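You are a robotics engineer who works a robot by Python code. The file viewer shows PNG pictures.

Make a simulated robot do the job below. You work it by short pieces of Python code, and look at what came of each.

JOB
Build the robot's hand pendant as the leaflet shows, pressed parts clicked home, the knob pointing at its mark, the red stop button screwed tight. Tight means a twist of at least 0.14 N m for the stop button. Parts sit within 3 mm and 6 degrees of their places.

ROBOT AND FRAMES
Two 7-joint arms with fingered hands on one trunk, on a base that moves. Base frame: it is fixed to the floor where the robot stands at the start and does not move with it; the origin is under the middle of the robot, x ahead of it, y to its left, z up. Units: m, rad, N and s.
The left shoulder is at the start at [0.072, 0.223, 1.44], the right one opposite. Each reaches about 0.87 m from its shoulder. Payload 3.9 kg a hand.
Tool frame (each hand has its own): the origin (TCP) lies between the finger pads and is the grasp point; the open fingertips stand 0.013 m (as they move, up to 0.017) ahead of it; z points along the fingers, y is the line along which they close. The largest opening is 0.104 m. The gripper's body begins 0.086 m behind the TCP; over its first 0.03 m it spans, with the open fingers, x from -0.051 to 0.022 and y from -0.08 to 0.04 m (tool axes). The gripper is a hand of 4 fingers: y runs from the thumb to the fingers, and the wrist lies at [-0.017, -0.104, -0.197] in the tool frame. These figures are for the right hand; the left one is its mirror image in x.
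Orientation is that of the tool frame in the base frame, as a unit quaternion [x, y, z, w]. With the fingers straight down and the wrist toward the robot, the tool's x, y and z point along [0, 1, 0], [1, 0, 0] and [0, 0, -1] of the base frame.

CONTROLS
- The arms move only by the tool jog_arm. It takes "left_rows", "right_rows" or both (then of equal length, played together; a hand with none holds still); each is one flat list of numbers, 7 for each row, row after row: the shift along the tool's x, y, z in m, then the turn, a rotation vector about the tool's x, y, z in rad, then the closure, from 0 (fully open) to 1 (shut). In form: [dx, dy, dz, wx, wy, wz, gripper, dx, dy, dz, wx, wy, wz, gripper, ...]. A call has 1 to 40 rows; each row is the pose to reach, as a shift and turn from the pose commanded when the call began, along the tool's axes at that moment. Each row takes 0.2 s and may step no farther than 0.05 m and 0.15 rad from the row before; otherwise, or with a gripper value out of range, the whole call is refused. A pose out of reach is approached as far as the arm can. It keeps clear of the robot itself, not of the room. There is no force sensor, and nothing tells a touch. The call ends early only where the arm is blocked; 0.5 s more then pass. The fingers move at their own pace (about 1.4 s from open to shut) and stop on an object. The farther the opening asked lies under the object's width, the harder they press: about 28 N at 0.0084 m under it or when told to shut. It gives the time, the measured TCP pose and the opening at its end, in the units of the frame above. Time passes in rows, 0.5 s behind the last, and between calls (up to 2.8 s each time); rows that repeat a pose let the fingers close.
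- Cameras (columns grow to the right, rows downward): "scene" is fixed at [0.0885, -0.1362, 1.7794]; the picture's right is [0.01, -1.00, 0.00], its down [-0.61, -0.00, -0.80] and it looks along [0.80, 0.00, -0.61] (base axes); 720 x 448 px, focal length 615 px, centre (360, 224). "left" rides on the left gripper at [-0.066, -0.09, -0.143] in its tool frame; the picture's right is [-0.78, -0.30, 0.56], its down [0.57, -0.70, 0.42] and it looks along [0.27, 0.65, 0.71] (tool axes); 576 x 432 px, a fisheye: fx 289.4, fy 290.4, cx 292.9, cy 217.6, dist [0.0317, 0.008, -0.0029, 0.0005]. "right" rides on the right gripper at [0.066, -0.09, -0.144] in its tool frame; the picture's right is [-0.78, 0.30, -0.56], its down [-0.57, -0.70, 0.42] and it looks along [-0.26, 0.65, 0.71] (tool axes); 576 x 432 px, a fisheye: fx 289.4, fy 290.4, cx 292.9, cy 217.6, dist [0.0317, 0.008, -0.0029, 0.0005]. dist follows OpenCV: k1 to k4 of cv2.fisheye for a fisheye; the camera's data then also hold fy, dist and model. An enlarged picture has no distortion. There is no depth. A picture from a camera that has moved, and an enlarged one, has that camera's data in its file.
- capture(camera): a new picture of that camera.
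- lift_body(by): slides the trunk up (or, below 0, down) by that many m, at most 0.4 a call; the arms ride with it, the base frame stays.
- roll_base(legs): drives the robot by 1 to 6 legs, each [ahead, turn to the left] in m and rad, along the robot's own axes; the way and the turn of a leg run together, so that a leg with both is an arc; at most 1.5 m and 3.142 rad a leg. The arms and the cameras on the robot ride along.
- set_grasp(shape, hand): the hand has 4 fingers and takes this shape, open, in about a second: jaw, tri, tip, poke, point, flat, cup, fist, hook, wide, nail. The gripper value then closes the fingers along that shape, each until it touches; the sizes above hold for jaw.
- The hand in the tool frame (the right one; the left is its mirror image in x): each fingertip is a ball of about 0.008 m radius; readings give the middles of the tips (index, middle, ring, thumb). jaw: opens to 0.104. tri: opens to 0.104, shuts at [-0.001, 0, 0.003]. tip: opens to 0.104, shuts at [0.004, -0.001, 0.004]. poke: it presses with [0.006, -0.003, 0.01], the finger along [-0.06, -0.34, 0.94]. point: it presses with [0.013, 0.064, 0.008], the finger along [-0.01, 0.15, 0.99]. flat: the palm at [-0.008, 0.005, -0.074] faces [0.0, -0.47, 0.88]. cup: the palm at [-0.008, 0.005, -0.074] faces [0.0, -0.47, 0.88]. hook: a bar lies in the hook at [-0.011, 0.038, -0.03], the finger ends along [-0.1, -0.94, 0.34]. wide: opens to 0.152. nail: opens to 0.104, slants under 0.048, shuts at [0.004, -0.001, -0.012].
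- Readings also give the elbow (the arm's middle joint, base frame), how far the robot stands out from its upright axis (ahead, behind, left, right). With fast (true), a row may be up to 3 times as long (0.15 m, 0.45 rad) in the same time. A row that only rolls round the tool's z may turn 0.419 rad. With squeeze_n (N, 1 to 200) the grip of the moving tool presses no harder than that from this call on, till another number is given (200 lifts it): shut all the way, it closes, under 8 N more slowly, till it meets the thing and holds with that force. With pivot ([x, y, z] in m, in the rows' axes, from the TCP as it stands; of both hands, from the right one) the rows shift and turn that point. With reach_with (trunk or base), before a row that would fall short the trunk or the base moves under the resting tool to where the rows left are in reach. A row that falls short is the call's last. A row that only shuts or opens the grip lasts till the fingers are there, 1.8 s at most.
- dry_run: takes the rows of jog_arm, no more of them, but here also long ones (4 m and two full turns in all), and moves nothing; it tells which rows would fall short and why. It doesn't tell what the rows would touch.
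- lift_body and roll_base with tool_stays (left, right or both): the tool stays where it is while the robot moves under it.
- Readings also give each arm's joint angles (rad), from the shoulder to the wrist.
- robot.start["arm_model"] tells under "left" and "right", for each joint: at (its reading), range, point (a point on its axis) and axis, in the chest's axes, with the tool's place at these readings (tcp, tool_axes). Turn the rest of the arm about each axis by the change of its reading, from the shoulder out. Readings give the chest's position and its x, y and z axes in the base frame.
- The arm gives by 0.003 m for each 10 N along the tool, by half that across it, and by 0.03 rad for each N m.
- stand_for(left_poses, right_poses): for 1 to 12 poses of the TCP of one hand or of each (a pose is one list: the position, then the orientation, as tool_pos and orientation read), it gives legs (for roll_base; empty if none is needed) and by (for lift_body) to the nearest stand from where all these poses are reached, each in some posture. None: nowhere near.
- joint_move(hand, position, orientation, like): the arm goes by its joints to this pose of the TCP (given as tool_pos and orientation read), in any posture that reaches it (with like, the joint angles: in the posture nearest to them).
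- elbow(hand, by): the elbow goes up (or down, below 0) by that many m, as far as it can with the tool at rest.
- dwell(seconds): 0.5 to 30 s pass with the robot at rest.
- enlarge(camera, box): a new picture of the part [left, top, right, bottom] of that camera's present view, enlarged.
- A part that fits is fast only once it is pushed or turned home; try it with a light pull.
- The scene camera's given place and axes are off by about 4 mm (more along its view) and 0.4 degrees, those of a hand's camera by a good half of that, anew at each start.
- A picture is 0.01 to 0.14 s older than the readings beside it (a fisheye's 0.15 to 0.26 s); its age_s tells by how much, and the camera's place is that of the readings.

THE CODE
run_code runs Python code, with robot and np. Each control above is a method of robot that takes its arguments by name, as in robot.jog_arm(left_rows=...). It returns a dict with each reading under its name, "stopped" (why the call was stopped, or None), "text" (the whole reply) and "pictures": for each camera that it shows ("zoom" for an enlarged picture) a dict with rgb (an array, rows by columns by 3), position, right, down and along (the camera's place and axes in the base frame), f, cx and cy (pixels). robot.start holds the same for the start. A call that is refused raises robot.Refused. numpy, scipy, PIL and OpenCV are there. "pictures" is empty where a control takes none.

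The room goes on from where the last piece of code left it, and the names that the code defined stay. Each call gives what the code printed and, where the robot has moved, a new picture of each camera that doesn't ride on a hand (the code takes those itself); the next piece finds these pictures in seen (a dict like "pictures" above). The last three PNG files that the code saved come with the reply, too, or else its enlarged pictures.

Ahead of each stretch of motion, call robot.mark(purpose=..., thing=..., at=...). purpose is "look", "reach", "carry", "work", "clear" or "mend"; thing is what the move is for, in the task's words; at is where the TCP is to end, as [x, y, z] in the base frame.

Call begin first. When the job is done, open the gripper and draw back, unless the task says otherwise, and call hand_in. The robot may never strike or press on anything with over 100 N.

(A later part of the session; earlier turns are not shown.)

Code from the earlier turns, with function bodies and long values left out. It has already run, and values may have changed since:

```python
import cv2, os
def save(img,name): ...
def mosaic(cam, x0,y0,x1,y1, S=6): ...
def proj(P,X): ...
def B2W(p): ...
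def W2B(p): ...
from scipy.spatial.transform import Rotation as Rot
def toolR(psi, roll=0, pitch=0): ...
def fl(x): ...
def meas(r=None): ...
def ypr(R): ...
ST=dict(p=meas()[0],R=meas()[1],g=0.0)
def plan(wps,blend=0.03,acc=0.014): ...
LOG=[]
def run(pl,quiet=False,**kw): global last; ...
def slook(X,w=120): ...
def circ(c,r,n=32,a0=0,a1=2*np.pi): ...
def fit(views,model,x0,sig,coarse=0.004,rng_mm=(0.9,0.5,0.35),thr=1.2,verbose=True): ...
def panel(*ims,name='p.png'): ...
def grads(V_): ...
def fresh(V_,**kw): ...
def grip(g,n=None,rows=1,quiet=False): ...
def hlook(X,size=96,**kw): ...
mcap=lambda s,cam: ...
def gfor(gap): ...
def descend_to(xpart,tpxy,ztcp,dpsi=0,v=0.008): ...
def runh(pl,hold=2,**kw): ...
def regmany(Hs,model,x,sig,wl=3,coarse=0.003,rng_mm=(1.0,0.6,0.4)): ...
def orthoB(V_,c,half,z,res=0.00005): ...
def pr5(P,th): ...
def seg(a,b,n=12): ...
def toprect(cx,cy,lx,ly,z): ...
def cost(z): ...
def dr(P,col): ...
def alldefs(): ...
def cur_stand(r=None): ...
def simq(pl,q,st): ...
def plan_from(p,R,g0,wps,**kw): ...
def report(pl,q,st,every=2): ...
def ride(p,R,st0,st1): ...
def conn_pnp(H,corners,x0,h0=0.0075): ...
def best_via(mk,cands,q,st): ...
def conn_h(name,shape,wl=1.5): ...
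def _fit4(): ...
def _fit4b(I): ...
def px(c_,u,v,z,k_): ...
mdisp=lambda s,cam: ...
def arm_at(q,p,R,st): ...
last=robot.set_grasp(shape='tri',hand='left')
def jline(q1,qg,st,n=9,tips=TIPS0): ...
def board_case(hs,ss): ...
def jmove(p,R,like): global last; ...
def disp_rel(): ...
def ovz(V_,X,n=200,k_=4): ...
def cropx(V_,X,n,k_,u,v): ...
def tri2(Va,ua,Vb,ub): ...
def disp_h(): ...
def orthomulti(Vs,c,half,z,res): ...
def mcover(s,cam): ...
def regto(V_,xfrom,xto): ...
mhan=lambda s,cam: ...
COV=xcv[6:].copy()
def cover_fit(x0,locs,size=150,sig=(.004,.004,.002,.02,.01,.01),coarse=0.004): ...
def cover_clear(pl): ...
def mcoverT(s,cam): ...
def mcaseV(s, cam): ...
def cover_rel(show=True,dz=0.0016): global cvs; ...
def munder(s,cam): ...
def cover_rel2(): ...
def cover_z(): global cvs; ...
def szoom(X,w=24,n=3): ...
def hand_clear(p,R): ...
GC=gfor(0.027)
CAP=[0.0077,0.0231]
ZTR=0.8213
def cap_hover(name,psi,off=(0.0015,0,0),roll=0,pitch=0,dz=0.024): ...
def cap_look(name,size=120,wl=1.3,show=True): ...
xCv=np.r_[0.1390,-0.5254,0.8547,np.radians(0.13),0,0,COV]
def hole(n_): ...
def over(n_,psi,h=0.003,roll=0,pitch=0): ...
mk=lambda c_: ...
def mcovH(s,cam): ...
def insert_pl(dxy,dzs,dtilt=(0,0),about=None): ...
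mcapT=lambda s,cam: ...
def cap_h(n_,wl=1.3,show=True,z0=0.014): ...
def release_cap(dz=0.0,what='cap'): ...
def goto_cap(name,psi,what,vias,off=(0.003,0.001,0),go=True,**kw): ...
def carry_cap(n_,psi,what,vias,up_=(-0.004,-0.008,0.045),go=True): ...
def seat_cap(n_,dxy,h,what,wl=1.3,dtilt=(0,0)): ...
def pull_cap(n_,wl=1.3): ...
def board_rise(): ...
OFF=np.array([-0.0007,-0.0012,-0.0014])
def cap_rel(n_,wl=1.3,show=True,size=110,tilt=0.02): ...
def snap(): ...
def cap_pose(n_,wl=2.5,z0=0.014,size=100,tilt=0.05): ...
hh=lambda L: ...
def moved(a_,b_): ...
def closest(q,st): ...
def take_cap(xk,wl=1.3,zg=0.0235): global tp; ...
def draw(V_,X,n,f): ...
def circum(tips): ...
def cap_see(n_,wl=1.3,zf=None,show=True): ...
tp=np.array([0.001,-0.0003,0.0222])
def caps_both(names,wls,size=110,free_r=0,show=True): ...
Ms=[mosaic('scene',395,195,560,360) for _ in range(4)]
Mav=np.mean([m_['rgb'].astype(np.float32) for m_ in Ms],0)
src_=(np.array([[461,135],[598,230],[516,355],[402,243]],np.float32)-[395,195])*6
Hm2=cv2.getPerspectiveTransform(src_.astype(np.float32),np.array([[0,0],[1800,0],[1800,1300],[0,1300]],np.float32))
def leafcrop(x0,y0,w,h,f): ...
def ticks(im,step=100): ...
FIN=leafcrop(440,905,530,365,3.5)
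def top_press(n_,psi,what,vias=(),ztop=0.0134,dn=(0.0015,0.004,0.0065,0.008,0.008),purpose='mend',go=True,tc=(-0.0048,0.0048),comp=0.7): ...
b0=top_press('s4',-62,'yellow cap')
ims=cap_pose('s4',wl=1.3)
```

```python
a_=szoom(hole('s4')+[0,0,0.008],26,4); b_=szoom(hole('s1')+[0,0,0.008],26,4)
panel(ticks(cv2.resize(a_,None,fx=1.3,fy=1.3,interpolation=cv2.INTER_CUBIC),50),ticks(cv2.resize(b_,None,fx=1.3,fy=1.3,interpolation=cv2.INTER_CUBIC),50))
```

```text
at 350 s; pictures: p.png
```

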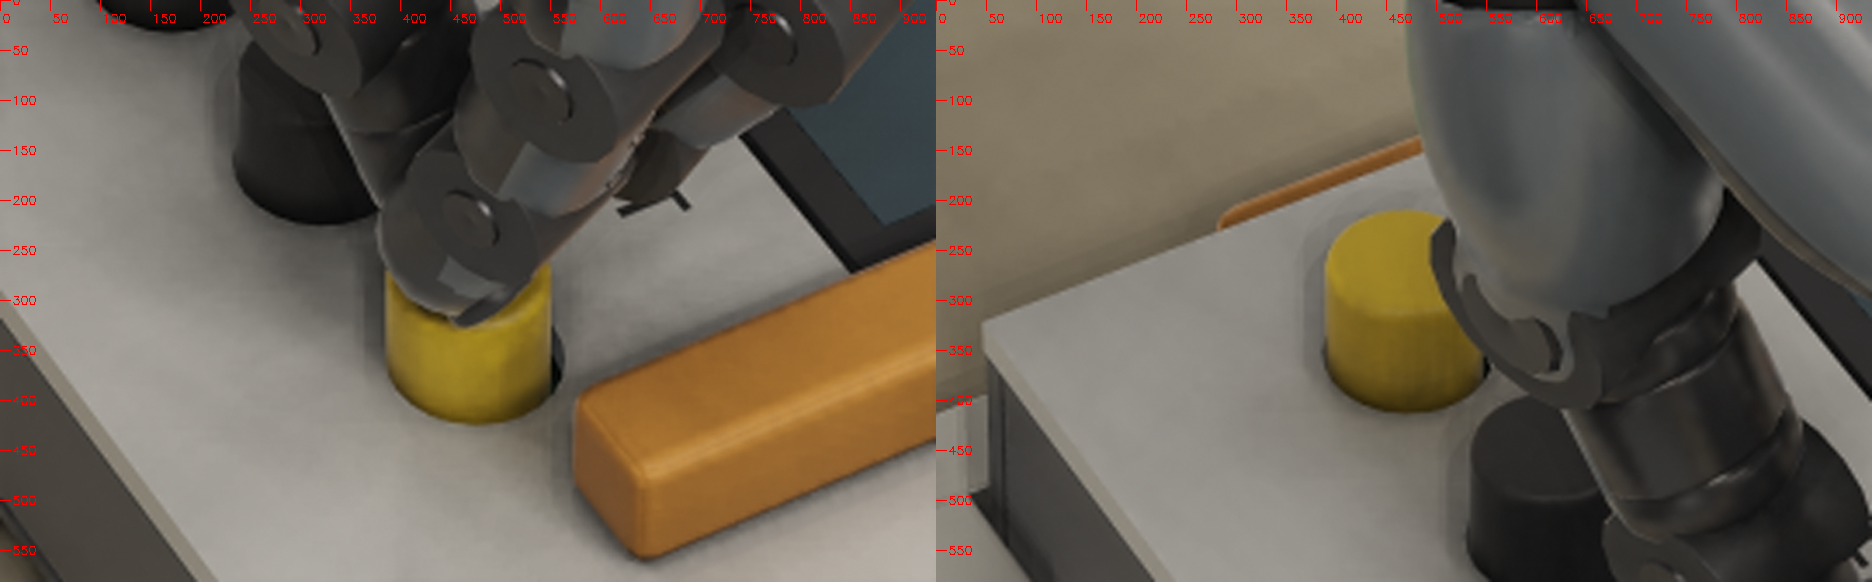

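```python
R0_=ST['R']; dr_=R0_@np.array([-0.15,1.0,0]); p0=ST['p'].copy()
run([(p0+[0,0,-d]-dr_*d*0.6,R0_,1.0) for d in(0.002,0.004,0.004)])
print('deflection %.1f mm'%((meas()[0][2]-ST['p'][2])*1000),'off in tool',(R0_.T@(meas()[0]-b0)*1000).round(1))
c_=szoom(hole('s4')+[0,0,0.008],26,4)
robot.mark(purpose='reach',thing='blue cap',at=fl(B2W(np.array([0.251,-0.510,0.844]))))
pl=[(p0+[0,0,0.002]+dr_*0.0014,R0_,1.0),(b0+[0,0,-0.0005],R0_,1.0)]+plan_from(b0+[0,0,-0.0005],R0_,1.0,[(b0+[0.004,0.0,0.012],R0_,1.0,0.02),(b0+[0.035,0.001,0.018],toolR(-65),0.9,0.03)])
runh(pl,hold=1)
i4=cap_h('s4',1.3,show=False); i3=cap_h('s3',2.5,show=False); panel(ticks(c_,50),i4[:,150:650],i3[:,150:650])
```

```text
t 351.0 stop None | meas [  94.7 -509.3  879.2] [-62.   -0.2  -1.3] | cmd [  93.4 -502.2  867. ] [-62.   0.   0.] | gap 0.0001 | elbow [-0.071 -0.134  1.244] chest z 1.4397 
  q [-0.298, 0.885, -1.105, 1.993, -0.25, -0.438, 0.513] tips [[-7.8, 4.6, 3.6], [10.5, 1.5, 2.3], [30.3, -4.2, -64.1], [1.1, -1.1, 1.2]]
deflection 12.2 mm off in tool [-1.  -1.5 -0.2]
t 352.6 stop None | meas [ 131.2 -508.6  896. ] [-65.    0.1  -0.2] | cmd [ 131.3 -509.2  897. ] [-65.   0.   0.] | gap 0.009 | elbow [-0.021 -0.123  1.254] chest z 1.441 
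  q [-0.129, 0.963, -1.166, 2.058, -0.066, -0.499, 0.459] tips [[-8.1, 12.8, 3.6], [11.1, 12.9, 4.1], [30.3, -7.2, -54.3], [0.3, -14.1, 3.3]]
fit [ 138.94 -525.21  854.7 ] deg [0.17 0.   0.  ] shape [159.8  249.7   23.9   54.8   60.11 112.15   8.55   8.     3.99] ['202/340 0.14mm']
s4 top over cover 13.24 [-0.39  0.24] 18
fit [ 138.98 -525.25  854.7 ] deg [0.18 0.   0.  ] shape [159.8  249.7   23.9   54.8   60.11 112.15   8.55   8.     3.99] ['192/340 0.17mm']
s3 top over cover 13.48 [-0.45  0.27] 18
at 353 s; pictures: scene, p.png
```

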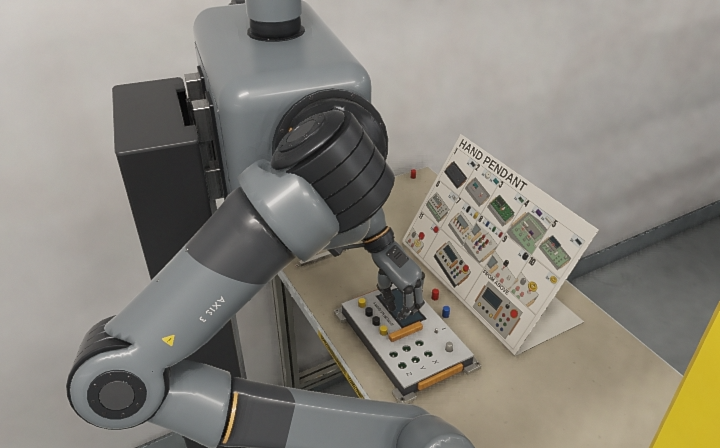

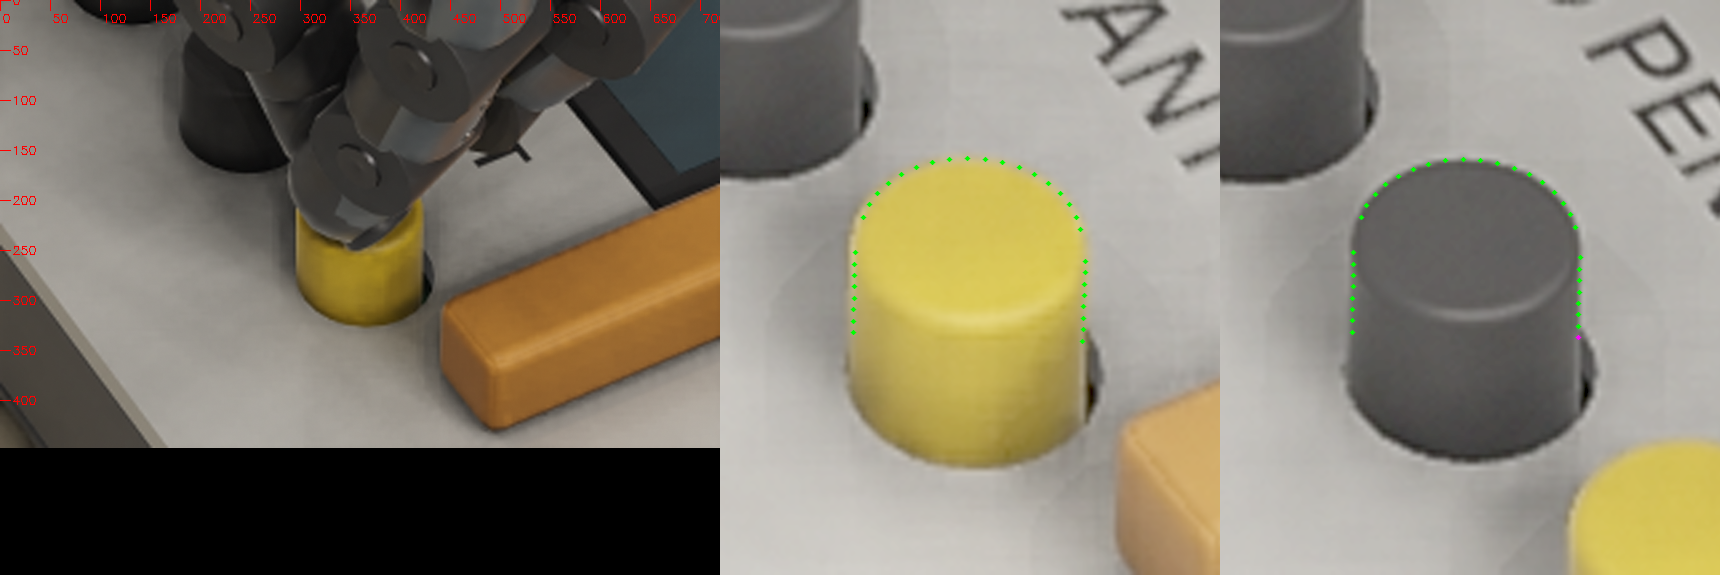

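```python
def goto2(name,psi,what,vias,off=(0.0005,0.002,0),go=True,first=None,**kw):
    ph,Rh=cap_hover(name,psi,off,**kw); ph=ph+Rh@np.array([0.0006,0,0])
    wp=([] if first is None else [(ST['p']+first,ST['R'],gfor(0.022),0.025)])+[(v[:3],toolR(v[3]),GC,0.045) for v in vias]+[(ph+[0,0,0.014],Rh,GC,0.04),(ph,Rh,GC,0.02)]
    pl=plan(wp); report(pl,np.array(last['left_joint angles']),cur_stand(),0)
    if go: robot.mark(purpose='reach',thing=what,at=fl(B2W(ph-[0,0,0.024]))); runh(pl)
    return pl
goto2('blu1',-80,'blue cap',[(0.215,-0.51,0.896,-76)])
xk,Hk_=cap_look('blu1')
```

```text
rows 6 min leaf 0.039 wall 0.108 margin 0.47 maxerr 0.0000 maxdq 0.21 end [ 0.56  0.98 -1.57  1.78  0.63 -0.25  0.11]
t 354.3 stop None | meas [ 251.6 -510.3  866.7] [-80.1   0.1   0. ] | cmd [ 251.5 -510.   867.8] [-80.   0.   0.] | gap 0.0237 | elbow [ 0.136 -0.164  1.292] chest z 1.4401 
  q [0.562, 0.977, -1.578, 1.78, 0.604, -0.246, 0.134] tips [[-8.9, 22.1, 4.1], [11.4, 20.9, 4.2], [30.3, -7.2, -54.3], [0.1, -22.1, 2.7]]
fit [ 251.01 -509.71  821.3 ] deg [0. 0. 0.] shape [ 7.76 23.18] ['42/50 0.09mm']
fit [ 251.43 -510.14  820.41] deg [0. 0. 0.] shape [ 7.76 23.18] ['41/50 0.07mm']
in tool [-0.5 -0.7 26.9]
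at 354 s; pictures: scene, p.png
```

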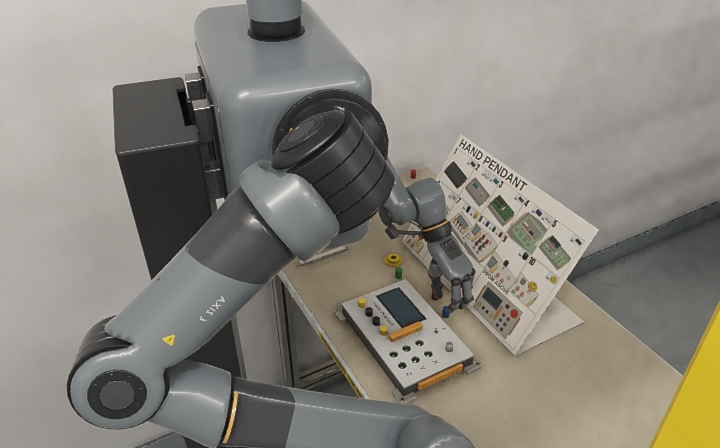

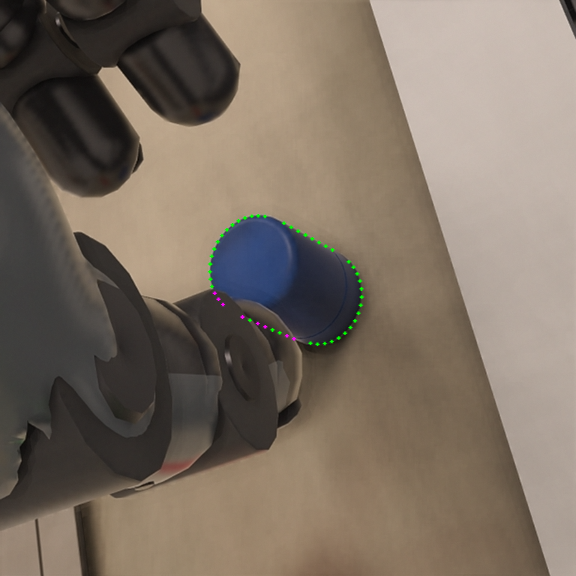

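```python
def take2(xk,wl=1.3,zg=0.0222,tx=0.0007):
    global tp
    runh(descend_to(xk,(tx,0.0),ZTR+zg,v=0.008),hold=0,quiet=True)
    grip(1.0,7)
    c,r_=circum(np.array(last['left_fingertips'])); print('circum',(c*1000).round(1),'r %.1f'%(r_*1000))
    tp=np.r_[0.5*(c+[0.001,-0.0005]),zg]; return 0.0125<r_<0.0155
def carry2(n_,psi,what,vias,up_=(-0.006,0,0.05),go=True,sq=8):
    pt,Rt=over(n_,psi,0.004)
    pl=plan([(ST['p']+up_,ST['R'],1,0.025)]+[(v[:3],toolR(v[3]),1,0.045) for v in vias]+[(pt+[0.002,0.0,0.022],Rt,1,0.04),(pt,Rt,1,0.012)])
    report(pl,np.array(last['left_joint angles']),cur_stand(),0)
    if go: robot.mark(purpose='carry',thing=what,at=fl(B2W(pt-[0,0,0.013]))); runh(pl,hold=2,squeeze_n=sq)
    return pl
def cap_two(n_,wl=1.3,show=True,size=110):
    """held cap's foot relative to the hole, from both cameras"""
    xt=hole(n_); p,R=meas()
    Hs=[hlook(xt+[0,0.0,0.010],size),hlook(p+R@np.array([-0.04,-0.01,0.02]),150)]
    Hr,T=regmany(Hs,mcover,xCv,(.003,.003,.001,.004,.002,.002),wl=2.5,coarse=0.004,rng_mm=(1.0,0.6,0.4,0.3))
    S=regmany([slook(xt)],mcover,xCv,(.001,.001,0,.002,0,0),wl=2.5,coarse=0.001)[0][0]
    tips=np.array(last['left_fingertips']); c,r_=circum(tips); x0=T(np.r_[p+R@np.r_[c,tp[2]],0,0,0,CAP]); x0[3:6]=0
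    def blank(V_):
        Q=fresh(V_,wl=wl); gx,gy=grads(Q); m=np.ones(gx.shape[:2],np.float32); k_=Q['f']/((xt-Q['position'])@Q['along'])/1000
        cv2.polylines(m,[np.round(proj(Q,circ(xt,COV[6],80)[0])).astype(np.int32)],True,0,max(3,int(0.9*k_))); Q['gx']=gx*m[...,None]; Q['gy']=gy*m[...,None]; return Q
    Q=[blank(Hr[0]),blank(S)]
    x=fit(Q,mcap,x0,[.003,.003,.003,0,.04,.04,0,0],coarse=0.0015,rng_mm=(1.3,0.8,0.5,0.4),verbose=False)
    print('tips prior',((x0[:3]-xt)*1000).round(2),'tool',(c*1000).round(1),'r %.1f'%(r_*1000),'| foot',((x[:3]-xt)*1000).round(2),'tilt',np.degrees(x[4:6]).round(1),[int(q['ov'][-1][1].sum()) for q in Q])
    if show: panel(ovz(Q[0],xt+[0,0,0.010],300,2),ovz(Q[1],xt+[0,0,0.012],140,5))
    return (x[:3]-xt)*1000,np.degrees(x[4:6])
if take2(xk):
    carry2('zL',-50,'blue cap',[])
    ft,tl=cap_two('zL')
```

```text
t 356.4 stop None | meas [ 251.  -508.5  845.3] [-79.9   0.1   0.2] | cmd [ 250.3 -509.5  844.6] [-80.   0.   0.] | gap 0.0055 | elbow [ 0.134 -0.174  1.279] chest z 1.4401 
  q [0.545, 0.923, -1.587, 1.693, 0.606, -0.208, 0.115] tips [[-7.9, 11.1, 5.8], [11.1, 12.8, 4.1], [30.2, -6.7, -56.4], [0.1, -12.8, 2.7]]
circum [2.6 1.3] r 14.3
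rows 10 min leaf 0.036 wall 0.124 margin 0.50 maxerr 0.0000 maxdq 0.23 end [-0.36  0.61 -1.13  1.91 -0.5  -0.65  0.7 ]
t 358.9 stop None | meas [  82.1 -574.4  878.4] [-50.2   0.1   0.2] | cmd [  80.8 -575.4  879.5] [-50.   0.   0.] | gap 0.0072 | elbow [-0.106 -0.191  1.204] chest z 1.4404 
  q [-0.344, 0.623, -1.14, 1.908, -0.499, -0.654, 0.719] tips [[-8.1, 11.0, 3.9], [10.7, 12.5, 4.5], [30.2, -4.5, -64.0], [-0.5, -11.8, 3.3]]
fit [ 138.54 -527.47  853.9 ] deg [ 0.21  0.13 -0.07] shape [159.8  249.7   23.9   54.8   60.11 112.15   8.55   8.     3.99] ['38/340 0.11mm', '52/340 0.11mm']
fit [ 138.93 -525.16  854.7 ] deg [0.16 0.   0.  ] shape [159.8  249.7   23.9   54.8   60.11 112.15   8.55   8.     3.99] ['165/340 0.16mm']
tips prior [2.04 1.22 2.47] tool [2.1 1.7] r 13.8 | foot [0.5  0.16 0.36] tilt [-1.2  0.7] [20, 25]
at 359 s; pictures: scene, p.png
```

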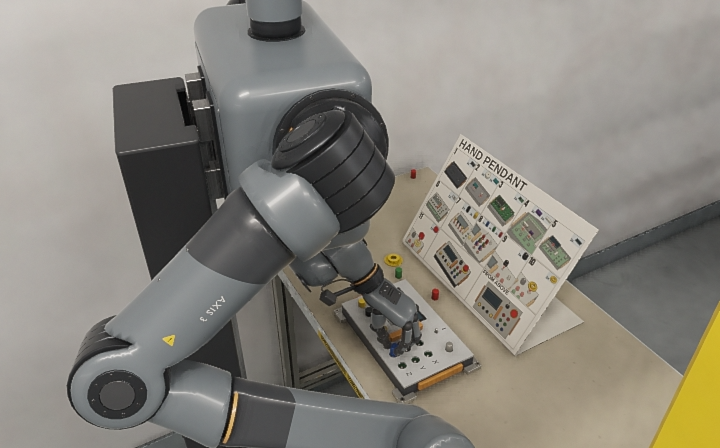

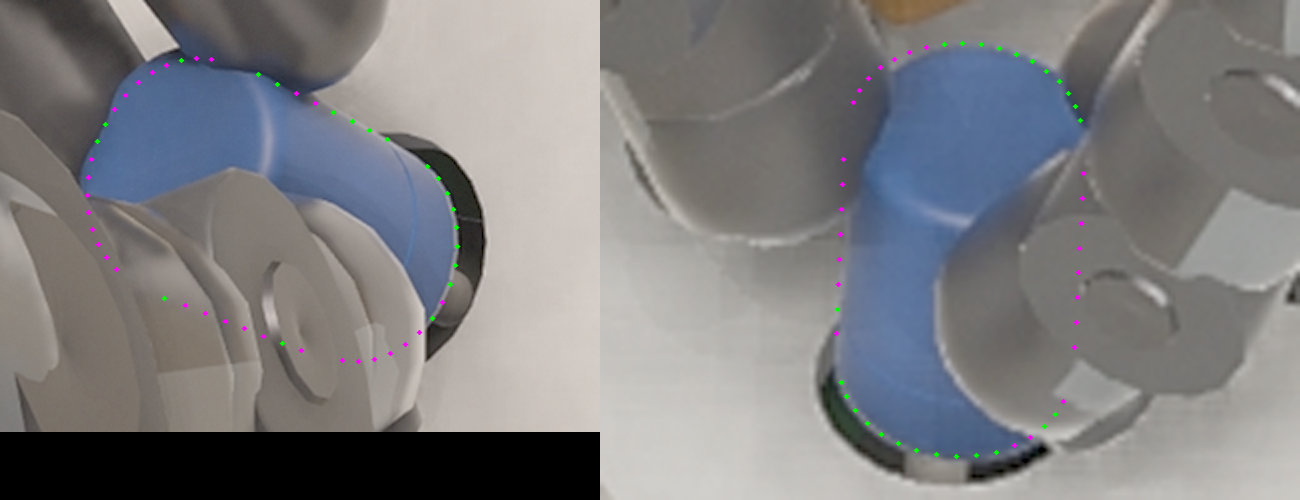

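```python
def seat2(n_,dxy,h,what,wl=1.3,press=6.5,comp=0.6,sq=18,dtilt=(0,0)):
    global SEAT
    z1=-(h+10.0); d=(meas()[0]-W2B(last['left_elbow']))[:2]; d/=np.linalg.norm(d)
    robot.mark(purpose='work',thing=what,at=fl(B2W(ST['p']+[0,0,z1/1000])))
    dz=[-0.3*h-0.2,-h-1.2,-h-3.7,-h-6.5,z1+0.7]
    pl=insert_pl(dxy,dz,dtilt); pb,Rb,_=pl[-1]; pb=pb-[0,0,0.0007]; SEAT=(pb.copy(),Rb,d)
    pl+=[(pb-np.r_[d*comp*e,e]/1000,Rb,1.0) for e in(0.3*press,0.65*press,press,press)]
    run(pl,squeeze_n=sq); print('deflection %.1f mm'%((meas()[0][2]-ST['p'][2])*1000),'off seat',((meas()[0]-pb)*1000).round(1))
    return cap_pose(n_,wl)
panel(*seat2('zL',(-1.0,-0.2),0.4,'blue cap'))
```

```text
t 360.8 stop None | meas [  79.4 -574.7  866.7] [-50.3   0.2  -0.3] | cmd [  78.1 -572.1  862.6] [-50.   0.   0.] | gap 0.0063 | elbow [-0.11  -0.197  1.201] chest z 1.4406 
  q [-0.354, 0.604, -1.127, 1.855, -0.531, -0.607, 0.737] tips [[-8.1, 9.4, 3.7], [11.2, 12.0, 3.3], [30.2, -4.5, -64.0], [0.5, -11.3, 2.2]]
deflection 4.1 mm off seat [-0.4  0.9 -2.4]
fit [ 138.18 -527.1   853.  ] deg [-0.07 -0.   -0.04] shape [159.8  249.7   23.9   54.8   60.11 112.15   8.55   8.     3.99] ['30/340 0.08mm', '33/340 0.09mm']
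fit [ 138.82 -525.17  854.7 ] deg [0.16 0.   0.  ] shape [159.8  249.7   23.9   54.8   60.11 112.15   8.55   8.     3.99] ['153/340 0.15mm']
zL top rel. hole [ 1.01 -0.5  13.03] tilt [-2.   3.6] [14, 17]
at 361 s; pictures: scene, p.png
```

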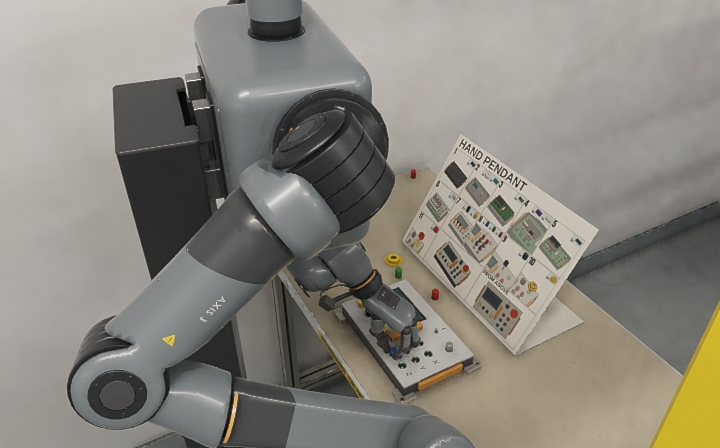

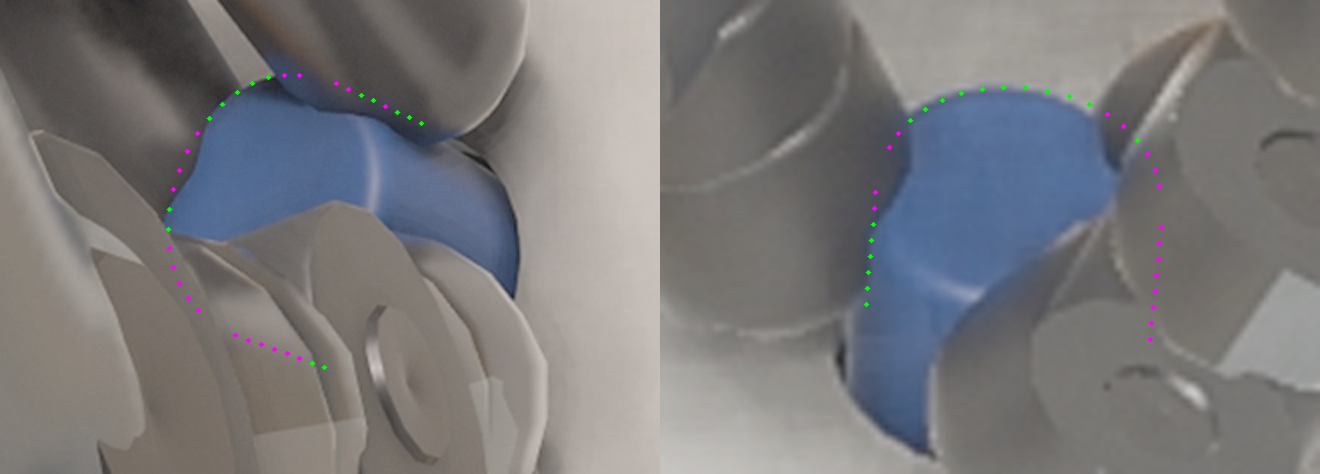

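```python
def release2(what,gap=0.020):
    pb,Rb,d=SEAT; e=(meas()[0][2]-ST['p'][2])-0.0003; p1=ST['p']+np.r_[d*0.6*e,e]
    robot.mark(purpose='clear',thing=what,at=fl(B2W(p1+[0,0,0.03])))
    run([(p1,Rb,1),(p1,Rb,gfor(gap))],quiet=True)
def heights(names,show=True):
    ims=[cap_h(n_,2.5 if n_ in('s2','s3') else 1.3,show=False) for n_ in names]
    return np.hstack([cv2.resize(i[:,200:600],None,fx=0.6,fy=0.6) for i in ims])
for psi in(-40,-60):
    ph,Rh=cap_hover('grn1',psi,(0.001,0.002,0)); print(psi,np.round(hand_clear(ph-[0,0,0.024],Rh),3))
release2('blue cap')
goto2('grn1',-55,'green cap',[(0.13,-0.50,0.90,-51)],off=(0.001,0.002,0),first=[0,0.001,0.028])
xk,Hk_=cap_look('grn1',show=False)
panel(Hk_,heights(['s4','zL']))
```

```text
-40 [0.035 0.323]
-60 [0.038 0.312]
rows 10 min leaf 0.048 wall 0.070 margin 0.47 maxerr 0.0000 maxdq 0.12 end [-0.06  1.2  -1.08  1.8   0.07 -0.11  0.63]
t 365.0 stop None | meas [ 230.2 -354.   867.4] [-54.9  -0.3  -0.3] | cmd [ 228.9 -354.8  867.8] [-55.   0.   0.] | gap 0.0258 | elbow [ 0.008 -0.088  1.313] chest z 1.4401 
  q [-0.065, 1.206, -1.073, 1.805, 0.077, -0.101, 0.62] tips [[-8.5, 20.8, 3.9], [11.2, 20.7, 4.4], [30.2, -6.7, -53.9], [-0.2, -21.9, 2.2]]
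fit [ 228.15 -354.36  821.3 ] deg [0. 0. 0.] shape [ 7.71 23.19] ['41/50 0.08mm']
fit [ 227.96 -354.28  821.63] deg [0. 0. 0.] shape [ 7.71 23.19] ['41/50 0.07mm']
in tool [-1.7 -1.  27.6]
fit [ 138.88 -525.29  854.7 ] deg [0.19 0.   0.  ] shape [159.8  249.7   23.9   54.8   60.11 112.15   8.55   8.     3.99] ['201/340 0.13mm']
s4 top over cover 12.54 [ 0.21 -0.14] 18
fit [ 138.88 -525.23  854.7 ] deg [0.17 0.   0.  ] shape [159.8  249.7   23.9   54.8   60.11 112.15   8.55   8.     3.99] ['184/340 0.13mm']
zL top over cover 12.50 [ 0.45 -0.3 ] 18
at 365 s; pictures: scene, p.png
```

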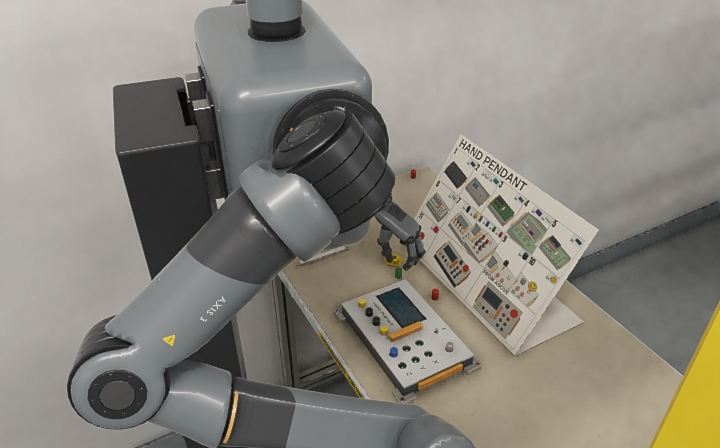

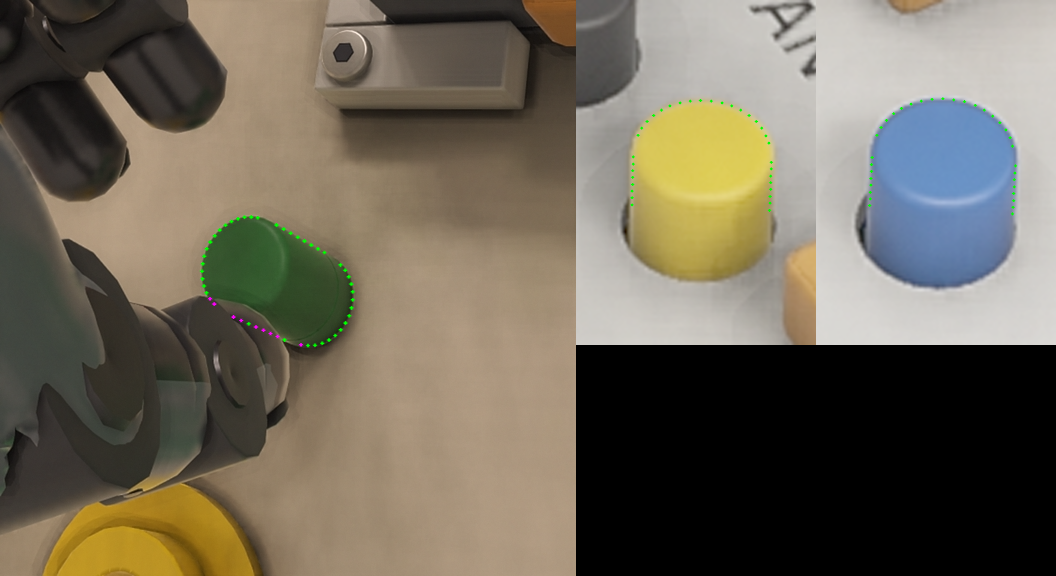

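```python
def take2(xk,wl=1.3,zg=0.0218,tx=0.0005):
    global tp
    e=ST['p'][2]-meas()[0][2]
    runh(descend_to(xk,(tx,0.0),ZTR+zg-0.5*e,v=0.008),hold=0,quiet=True)
    grip(1.0,7)
    c,r_=circum(np.array(last['left_fingertips'])); z=meas()[0][2]-ZTR; print('circum',(c*1000).round(1),'r %.1f'%(r_*1000),'zg %.1f'%(z*1000))
    tp=np.r_[0.5*(c+[0.001,0]),0.5*(z+zg)+0.0005]; return 0.0125<r_<0.0155
if take2(xk):
    carry2('yL',-50,'green cap',[],up_=(-0.004,-0.006,0.056))
    ft,tl=cap_two('yL',show=True)
    XS=caps_both(['s3','s4','zL'],[2.5,1.3,1.3],show=False)
```

```text
t 367.4 stop None | meas [ 226.7 -354.9  842.9] [-54.9  -0.3  -0.3] | cmd [ 226.5 -355.4  843.3] [-55.   0.   0.] | gap 0.0058 | elbow [ 0.006 -0.099  1.294] chest z 1.4401 
  q [-0.07, 1.131, -1.075, 1.714, 0.066, -0.073, 0.59] tips [[-7.6, 10.1, 3.6], [10.9, 10.9, 4.0], [31.0, -7.3, -54.7], [0.6, -14.2, 3.2]]
circum [ 2.1 -0.2] r 14.1 zg 21.6
rows 12 min leaf 0.045 wall 0.066 margin 0.47 maxerr 0.0000 maxdq 0.11 end [-0.27  0.63 -1.13  1.9  -0.4  -0.67  0.7 ]
t 370.4 stop None | meas [ 112.  -575.6  878.3] [-50.3   0.1   0.1] | cmd [ 111.2 -575.5  879.5] [-50.   0.   0.] | gap 0.007 | elbow [-0.073 -0.189  1.2  ] chest z 1.4406 
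  q [-0.241, 0.642, -1.152, 1.899, -0.403, -0.67, 0.724] tips [[-7.8, 9.1, 3.5], [10.9, 10.9, 4.0], [29.5, -4.6, -64.4], [0.6, -14.2, 3.2]]
fit [ 137.92 -527.13  853.46] deg [ 0.2   0.17 -0.05] shape [159.8  249.7   23.9   54.8   60.11 112.15   8.55   8.     3.99] ['43/340 0.11mm', '77/340 0.12mm']
fit [ 138.89 -525.23  854.7 ] deg [0.15 0.   0.  ] shape [159.8  249.7   23.9   54.8   60.11 112.15   8.55   8.     3.99] ['196/340 0.15mm']
tips prior [1.76 1.34 2.81] tool [ 2.5 -0.3] r 14.0 | foot [0.57 0.86 2.  ] tilt [0.7 1.2] [16, 30]
fit [ 137.87 -527.14  853.52] deg [0.04 0.05 0.31] shape [159.8  249.7   23.9   54.8   60.11 112.15   8.55   8.     3.99] ['35/340 0.08mm', '41/340 0.14mm', '51/340 0.10mm', '59/340 0.11mm', '65/340 0.12mm']
fit [ 138.92 -525.31  854.7 ] deg [0.17 0.   0.  ] shape [159.8  249.7   23.9   54.8   60.11 112.15   8.55   8.     3.99] ['145/340 0.18mm']
s3 top rel. hole [-0.07 -0.7  13.32] tilt [1.3 2.5] r 7.70 [28, 33]
fit [ 138.88 -525.3   854.7 ] deg [0.17 0.   0.  ] shape [159.8  249.7   23.9   54.8   60.11 112.15   8.55   8.     3.99] ['168/340 0.15mm']
s4 top rel. hole [ 0.04 -0.36 13.45] tilt [-3.7  2.1] r 7.70 [24, 34]
fit [ 138.88 -525.22  854.7 ] deg [0.17 0.   0.  ] shape [159.8  249.7   23.9   54.8   60.11 112.15   8.55   8.     3.99] ['166/340 0.14mm']
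zL top rel. hole [ 0.57 -0.47 13.01] tilt [-1.7  2.7] r 7.70 [26, 34]
at 370 s; pictures: scene, p.png
```

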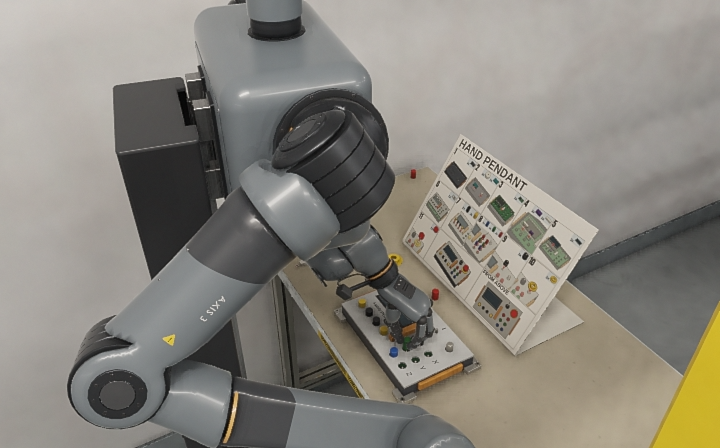

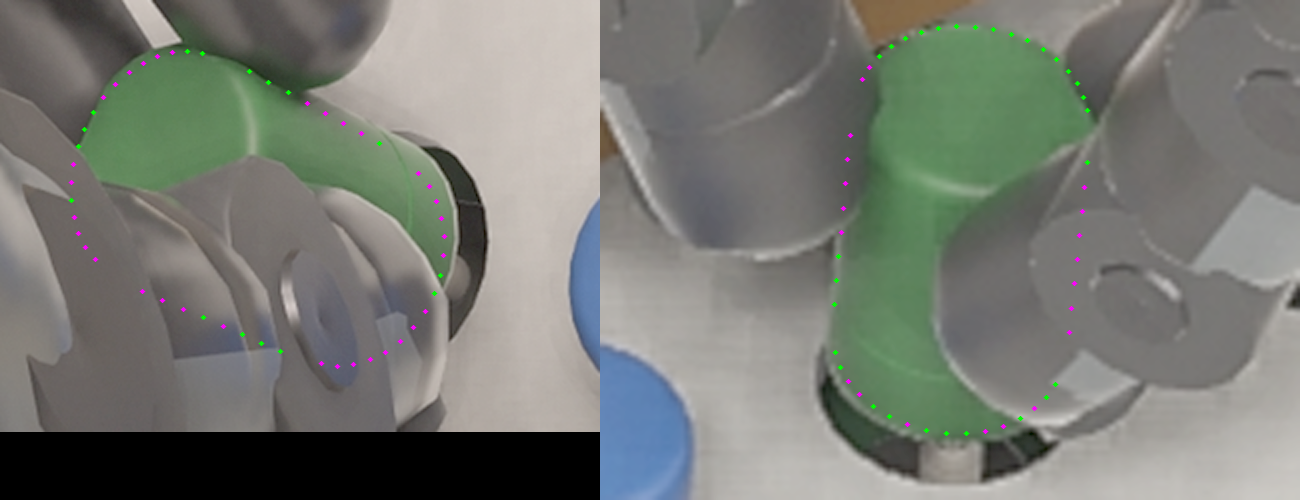

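```python
ims=seat2('yL',(-0.5,-0.9),2.0,'green cap',press=7)
panel(*ims,name='a.png')
dfl=(meas()[0][2]-ST['p'][2])*1000; off_=(meas()[0]-SEAT[0])[2]*1000
if dfl>3.3 and off_<0.5:
    release2('green cap')
    goto2('red2',-82,'red cap',[(0.19,-0.50,0.90,-66)],off=(0.0,0.002,0),first=[0,0.001,0.028])
    xk,Hk_=cap_look('red2',show=False)
    panel(Hk_,heights(['s4','zL','yL']))
```

```text
t 372.3 stop None | meas [ 111.  -576.2  866.7] [-50.3  -0.   -0.5] | cmd [ 108.9 -572.6  860.5] [-50.   0.   0.] | gap 0.0055 | elbow [-0.074 -0.194  1.197] chest z 1.44 
  q [-0.255, 0.621, -1.14, 1.845, -0.435, -0.621, 0.737] tips [[-7.6, 8.2, 3.7], [10.9, 10.9, 4.0], [29.5, -4.6, -64.4], [-0.4, -11.6, 3.0]]
deflection 6.2 mm off seat [ 0.3  0.2 -0.8]
fit [ 138.54 -526.89  853.36] deg [ 0.   -0.07  0.08] shape [159.8  249.7   23.9   54.8   60.11 112.15   8.55   8.     3.99] ['22/340 0.10mm', '53/340 0.11mm']
fit [ 138.79 -525.19  854.7 ] deg [0.15 0.   0.  ] shape [159.8  249.7   23.9   54.8   60.11 112.15   8.55   8.     3.99] ['182/340 0.14mm']
yL top rel. hole [ 0.54 -0.12 12.54] tilt [ 5.  -1.5] [10, 20]
rows 9 min leaf 0.031 wall 0.107 margin 0.50 maxerr 0.0000 maxdq 0.25 end [ 0.72  1.09 -1.79  1.77  0.69 -0.06  0.11]
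t 377.1 stop None | meas [ 260.4 -455.4  867.2] [-82.1  -0.2   0.2] | cmd [ 261.3 -454.1  867.8] [-82.   0.   0.] | gap 0.0258 | elbow [ 0.156 -0.153  1.334] chest z 1.4398 
  q [0.731, 1.082, -1.81, 1.761, 0.653, -0.047, 0.15] tips [[-9.0, 21.1, 3.5], [10.8, 21.5, 4.2], [30.0, -6.7, -53.9], [-0.8, -21.8, 3.2]]
fit [ 261.82 -454.96  821.3 ] deg [0. 0. 0.] shape [ 7.72 23.14] ['35/50 0.11mm']
fit [ 260.96 -454.01  823.32] deg [0. 0. 0.] shape [ 7.72 23.14] ['41/50 0.08mm']
in tool [ 1.6 -0.2 27.4]
fit [ 138.85 -525.26  854.7 ] deg [0.18 0.   0.  ] shape [159.8  249.7   23.9   54.8   60.11 112.15   8.55   8.     3.99] ['196/340 0.14mm']
s4 top over cover 12.57 [ 0.19 -0.13] 18
fit [ 138.86 -525.2   854.7 ] deg [0.17 0.   0.  ] shape [159.8  249.7   23.9   54.8   60.11 112.15   8.55   8.     3.99] ['179/340 0.13mm']
zL top over cover 12.54 [ 0.41 -0.28] 18
fit [ 138.87 -525.19  854.7 ] deg [0.16 0.   0.  ] shape [159.8  249.7   23.9   54.8   60.11 112.15   8.55   8.     3.99] ['210/340 0.14mm']
yL top over cover 13.88 [ 0.66 -0.46] 18
at 377 s; pictures: scene, a.png, p.png
```

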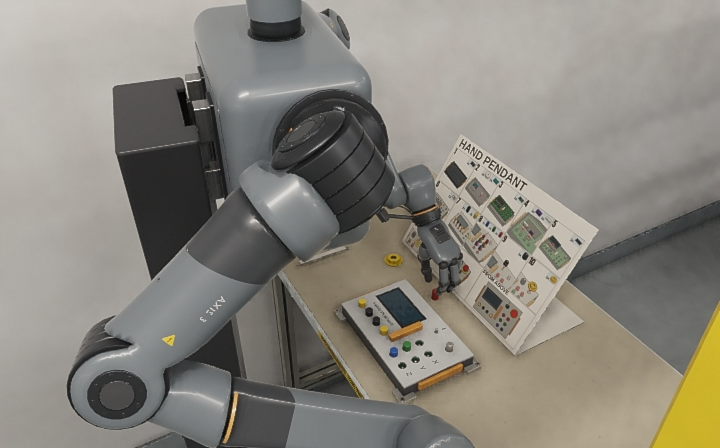

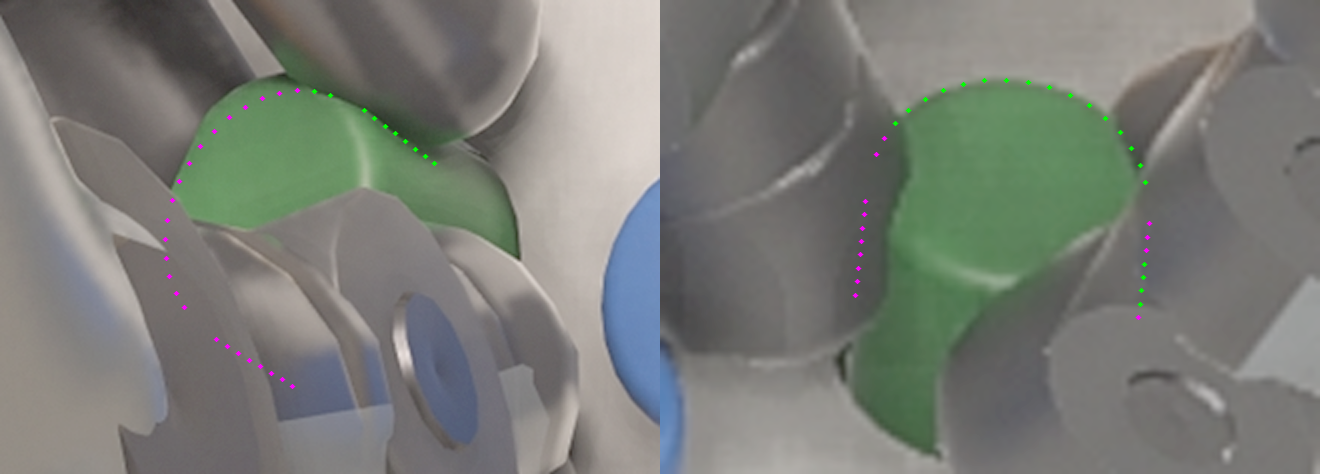

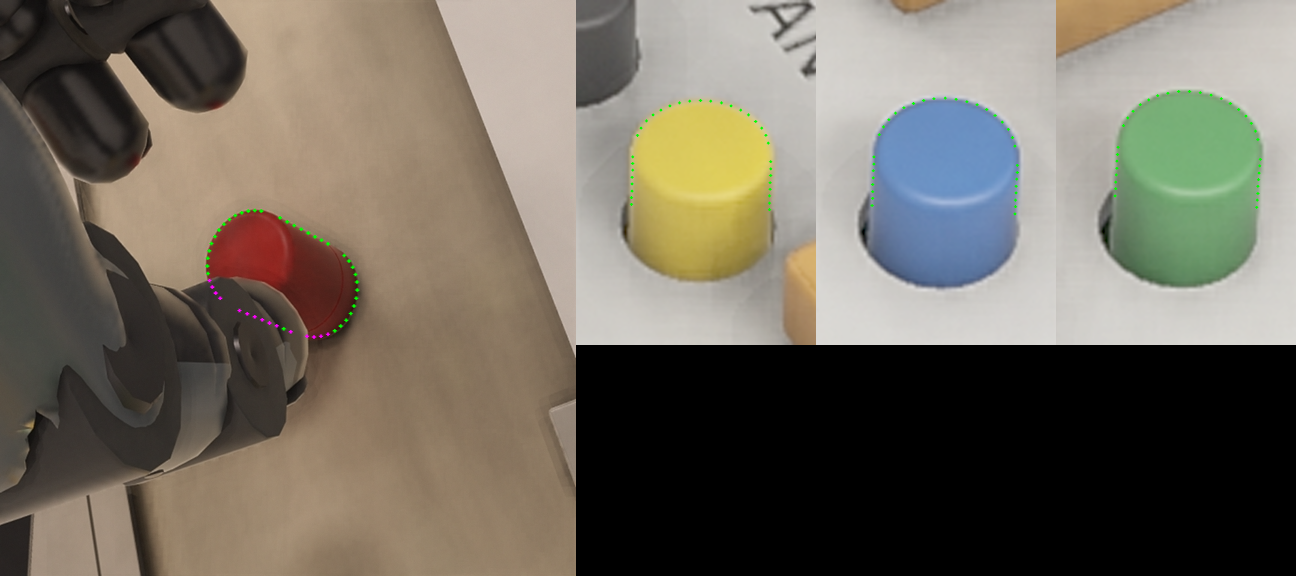

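```python
xk2=xk.copy(); xk2[:2]+=np.array([-0.0004,0.0004])
if take2(xk2,zg=0.0222):
    carry2('xL',-50,'red cap',[],up_=(-0.012,0.0,0.055))
    ft,tl=cap_two('xL',show=True)
```

```text
t 379.5 stop None | meas [ 262.7 -454.2  844.5] [-82.1  -0.2   0.2] | cmd [ 261.8 -453.3  843.8] [-82.   0.   0.] | gap 0.0093 | elbow [ 0.159 -0.164  1.32 ] chest z 1.4398 
  q [0.712, 1.023, -1.819, 1.669, 0.661, -0.009, 0.138] tips [[-8.5, 10.7, 4.3], [11.9, 10.4, 4.8], [29.9, -7.8, -54.1], [-0.2, -15.4, 2.3]]
circum [ 1.5 -0.5] r 15.0 zg 23.2
rows 11 min leaf 0.026 wall 0.108 margin 0.51 maxerr 0.0000 maxdq 0.23 end [-0.19  0.64 -1.12  1.89 -0.31 -0.67  0.68]
t 382.3 stop None | meas [ 141.5 -575.5  879.6] [-50.1  -0.    0.1] | cmd [ 141.3 -575.4  880.5] [-50.   0.   0.] | gap 0.0084 | elbow [-0.048 -0.191  1.194] chest z 1.4404 
  q [-0.164, 0.649, -1.143, 1.888, -0.309, -0.681, 0.7] tips [[-8.3, 9.6, 3.4], [11.9, 10.4, 4.8], [30.2, -4.5, -63.3], [-0.3, -14.6, 3.1]]
fit [ 137.79 -526.7   854.02] deg [ 0.19  0.09 -0.06] shape [159.8  249.7   23.9   54.8   60.11 112.15   8.55   8.     3.99] ['33/340 0.10mm', '94/340 0.12mm']
fit [ 138.85 -525.17  854.7 ] deg [0.17 0.   0.  ] shape [159.8  249.7   23.9   54.8   60.11 112.15   8.55   8.     3.99] ['197/340 0.16mm']
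tips prior [1.25 0.71 2.45] tool [ 2.2 -0.3] r 14.5 | foot [-1.27 -1.72  1.81] tilt [-1.1  3.5] [26, 38]
at 382 s; pictures: scene, p.png
```

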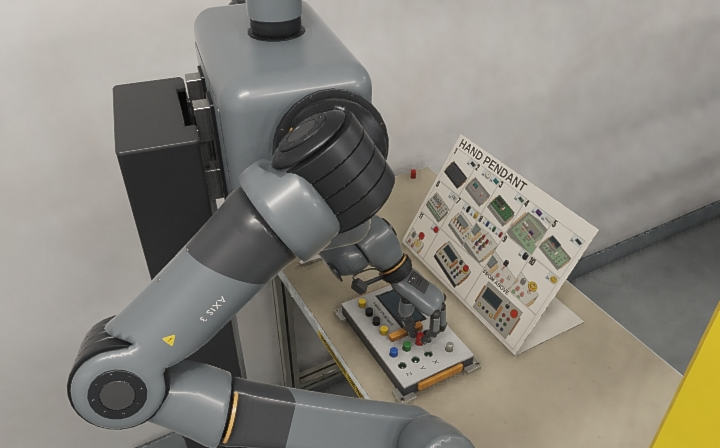

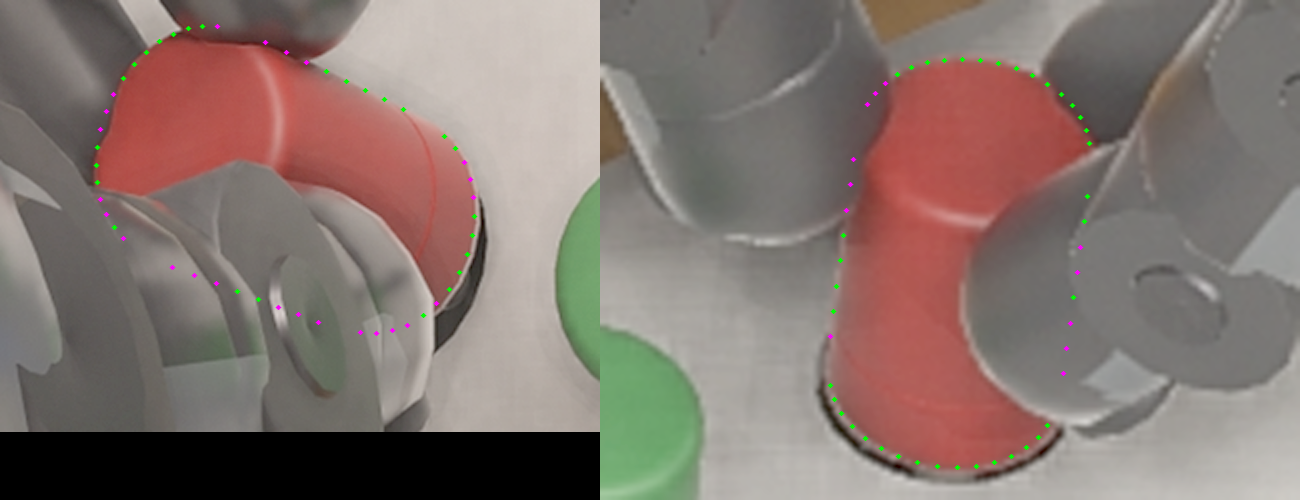

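```python
tp=np.array([0.001,0.0,0.0232])
ims=seat2('xL',(1.6,1.3),1.9,'red cap',press=7,dtilt=(1.1,-3.2))
panel(*ims)
```

```text
t 384.3 stop None | meas [ 140.1 -573.7  866.1] [-50.3   2.8  -1.7] | cmd [ 139.7 -570.8  861.5] [-50.    3.2  -1.2] | gap 0.0064 | elbow [-0.066 -0.196  1.191] chest z 1.4397 
  q [-0.215, 0.611, -1.115, 1.817, -0.443, -0.614, 0.733] tips [[-8.1, 10.1, 3.2], [11.9, 10.4, 4.8], [30.2, -4.5, -63.3], [0.4, -11.5, 1.3]]
deflection 4.6 mm off seat [-1.5  0.8 -2.4]
fit [ 137.96 -526.7   853.59] deg [ 0.09 -0.11  0.02] shape [159.8  249.7   23.9   54.8   60.11 112.15   8.55   8.     3.99] ['21/340 0.10mm', '80/340 0.11mm']
fit [ 138.83 -525.14  854.7 ] deg [0.17 0.   0.  ] shape [159.8  249.7   23.9   54.8   60.11 112.15   8.55   8.     3.99] ['190/340 0.16mm']
xL top rel. hole [ 1.8  -0.14 11.92] tilt [2.4 3.3] [17, 20]
at 384 s; pictures: scene, p.png
```

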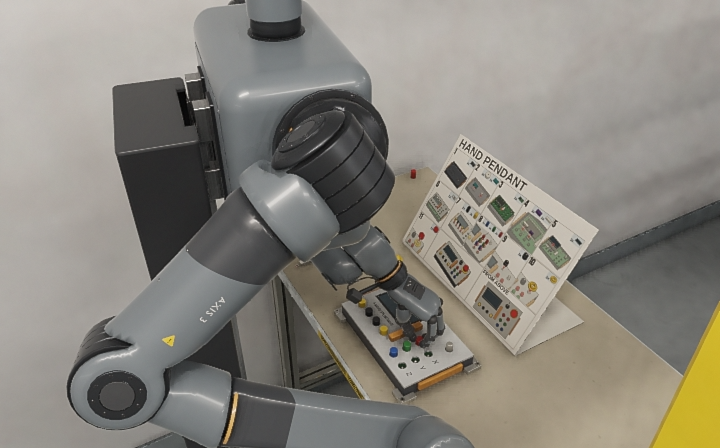

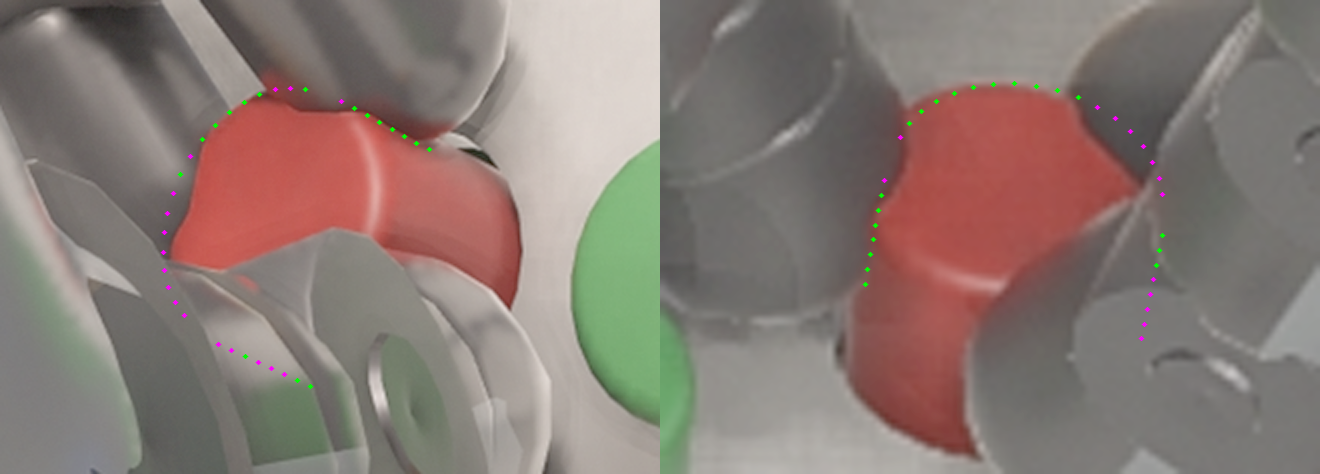

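```python
release2('red cap')
p0=ST['p'].copy(); R0_=ST['R']; go=ST['g']
run([(p0+[0,0,0.006],R0_,go),(p0+[-0.001,0,0.016],R0_,go)],quiet=True,squeeze_n=200)
b0=top_press('yL',-55,'green cap',[(p0[0]-0.014,p0[1]+0.002,0.891,-53,0.95)],purpose='work',dn=(0.0015,0.004,0.0065,0.009,0.009))
c_=szoom(hole('yL')+[0.012,0,0.008],36,3)
panel(ticks(cv2.resize(c_,None,fx=1.3,fy=1.3),50),heights(['zL','xL']))
```

```text
rows 10 min leaf 0.141 wall 0.157 margin 0.56 maxerr 0.0000 maxdq 0.07 end [-0.21  0.7  -1.16  1.89 -0.34 -0.6   0.67]
t 389.3 stop None | meas [ 114.1 -569.   879.3] [-55.1  -0.2  -1. ] | cmd [ 110.5 -561.8  870. ] [-55.   0.   0.] | gap 0.0001 | elbow [-0.056 -0.176  1.207] chest z 1.4393 
  q [-0.201, 0.709, -1.173, 1.916, -0.347, -0.602, 0.681] tips [[-6.7, 4.1, 4.7], [11.2, 0.3, 2.2], [30.7, -5.7, -63.5], [0.9, -3.5, 0.4]]
deflection 9.3 mm off in tool [-0.2  1.4 -0.3]
fit [ 138.75 -525.03  854.7 ] deg [0.15 0.   0.  ] shape [159.8  249.7   23.9   54.8   60.11 112.15   8.55   8.     3.99] ['173/340 0.15mm']
zL top over cover 12.78 [ 0.04 -0.04] 18
fit [ 138.72 -525.01  854.7 ] deg [0.15 0.   0.  ] shape [159.8  249.7   23.9   54.8   60.11 112.15   8.55   8.     3.99] ['200/340 0.17mm']
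xL top over cover 12.77 [ 0.15 -0.11] 14
at 389 s; pictures: scene, p.png
```

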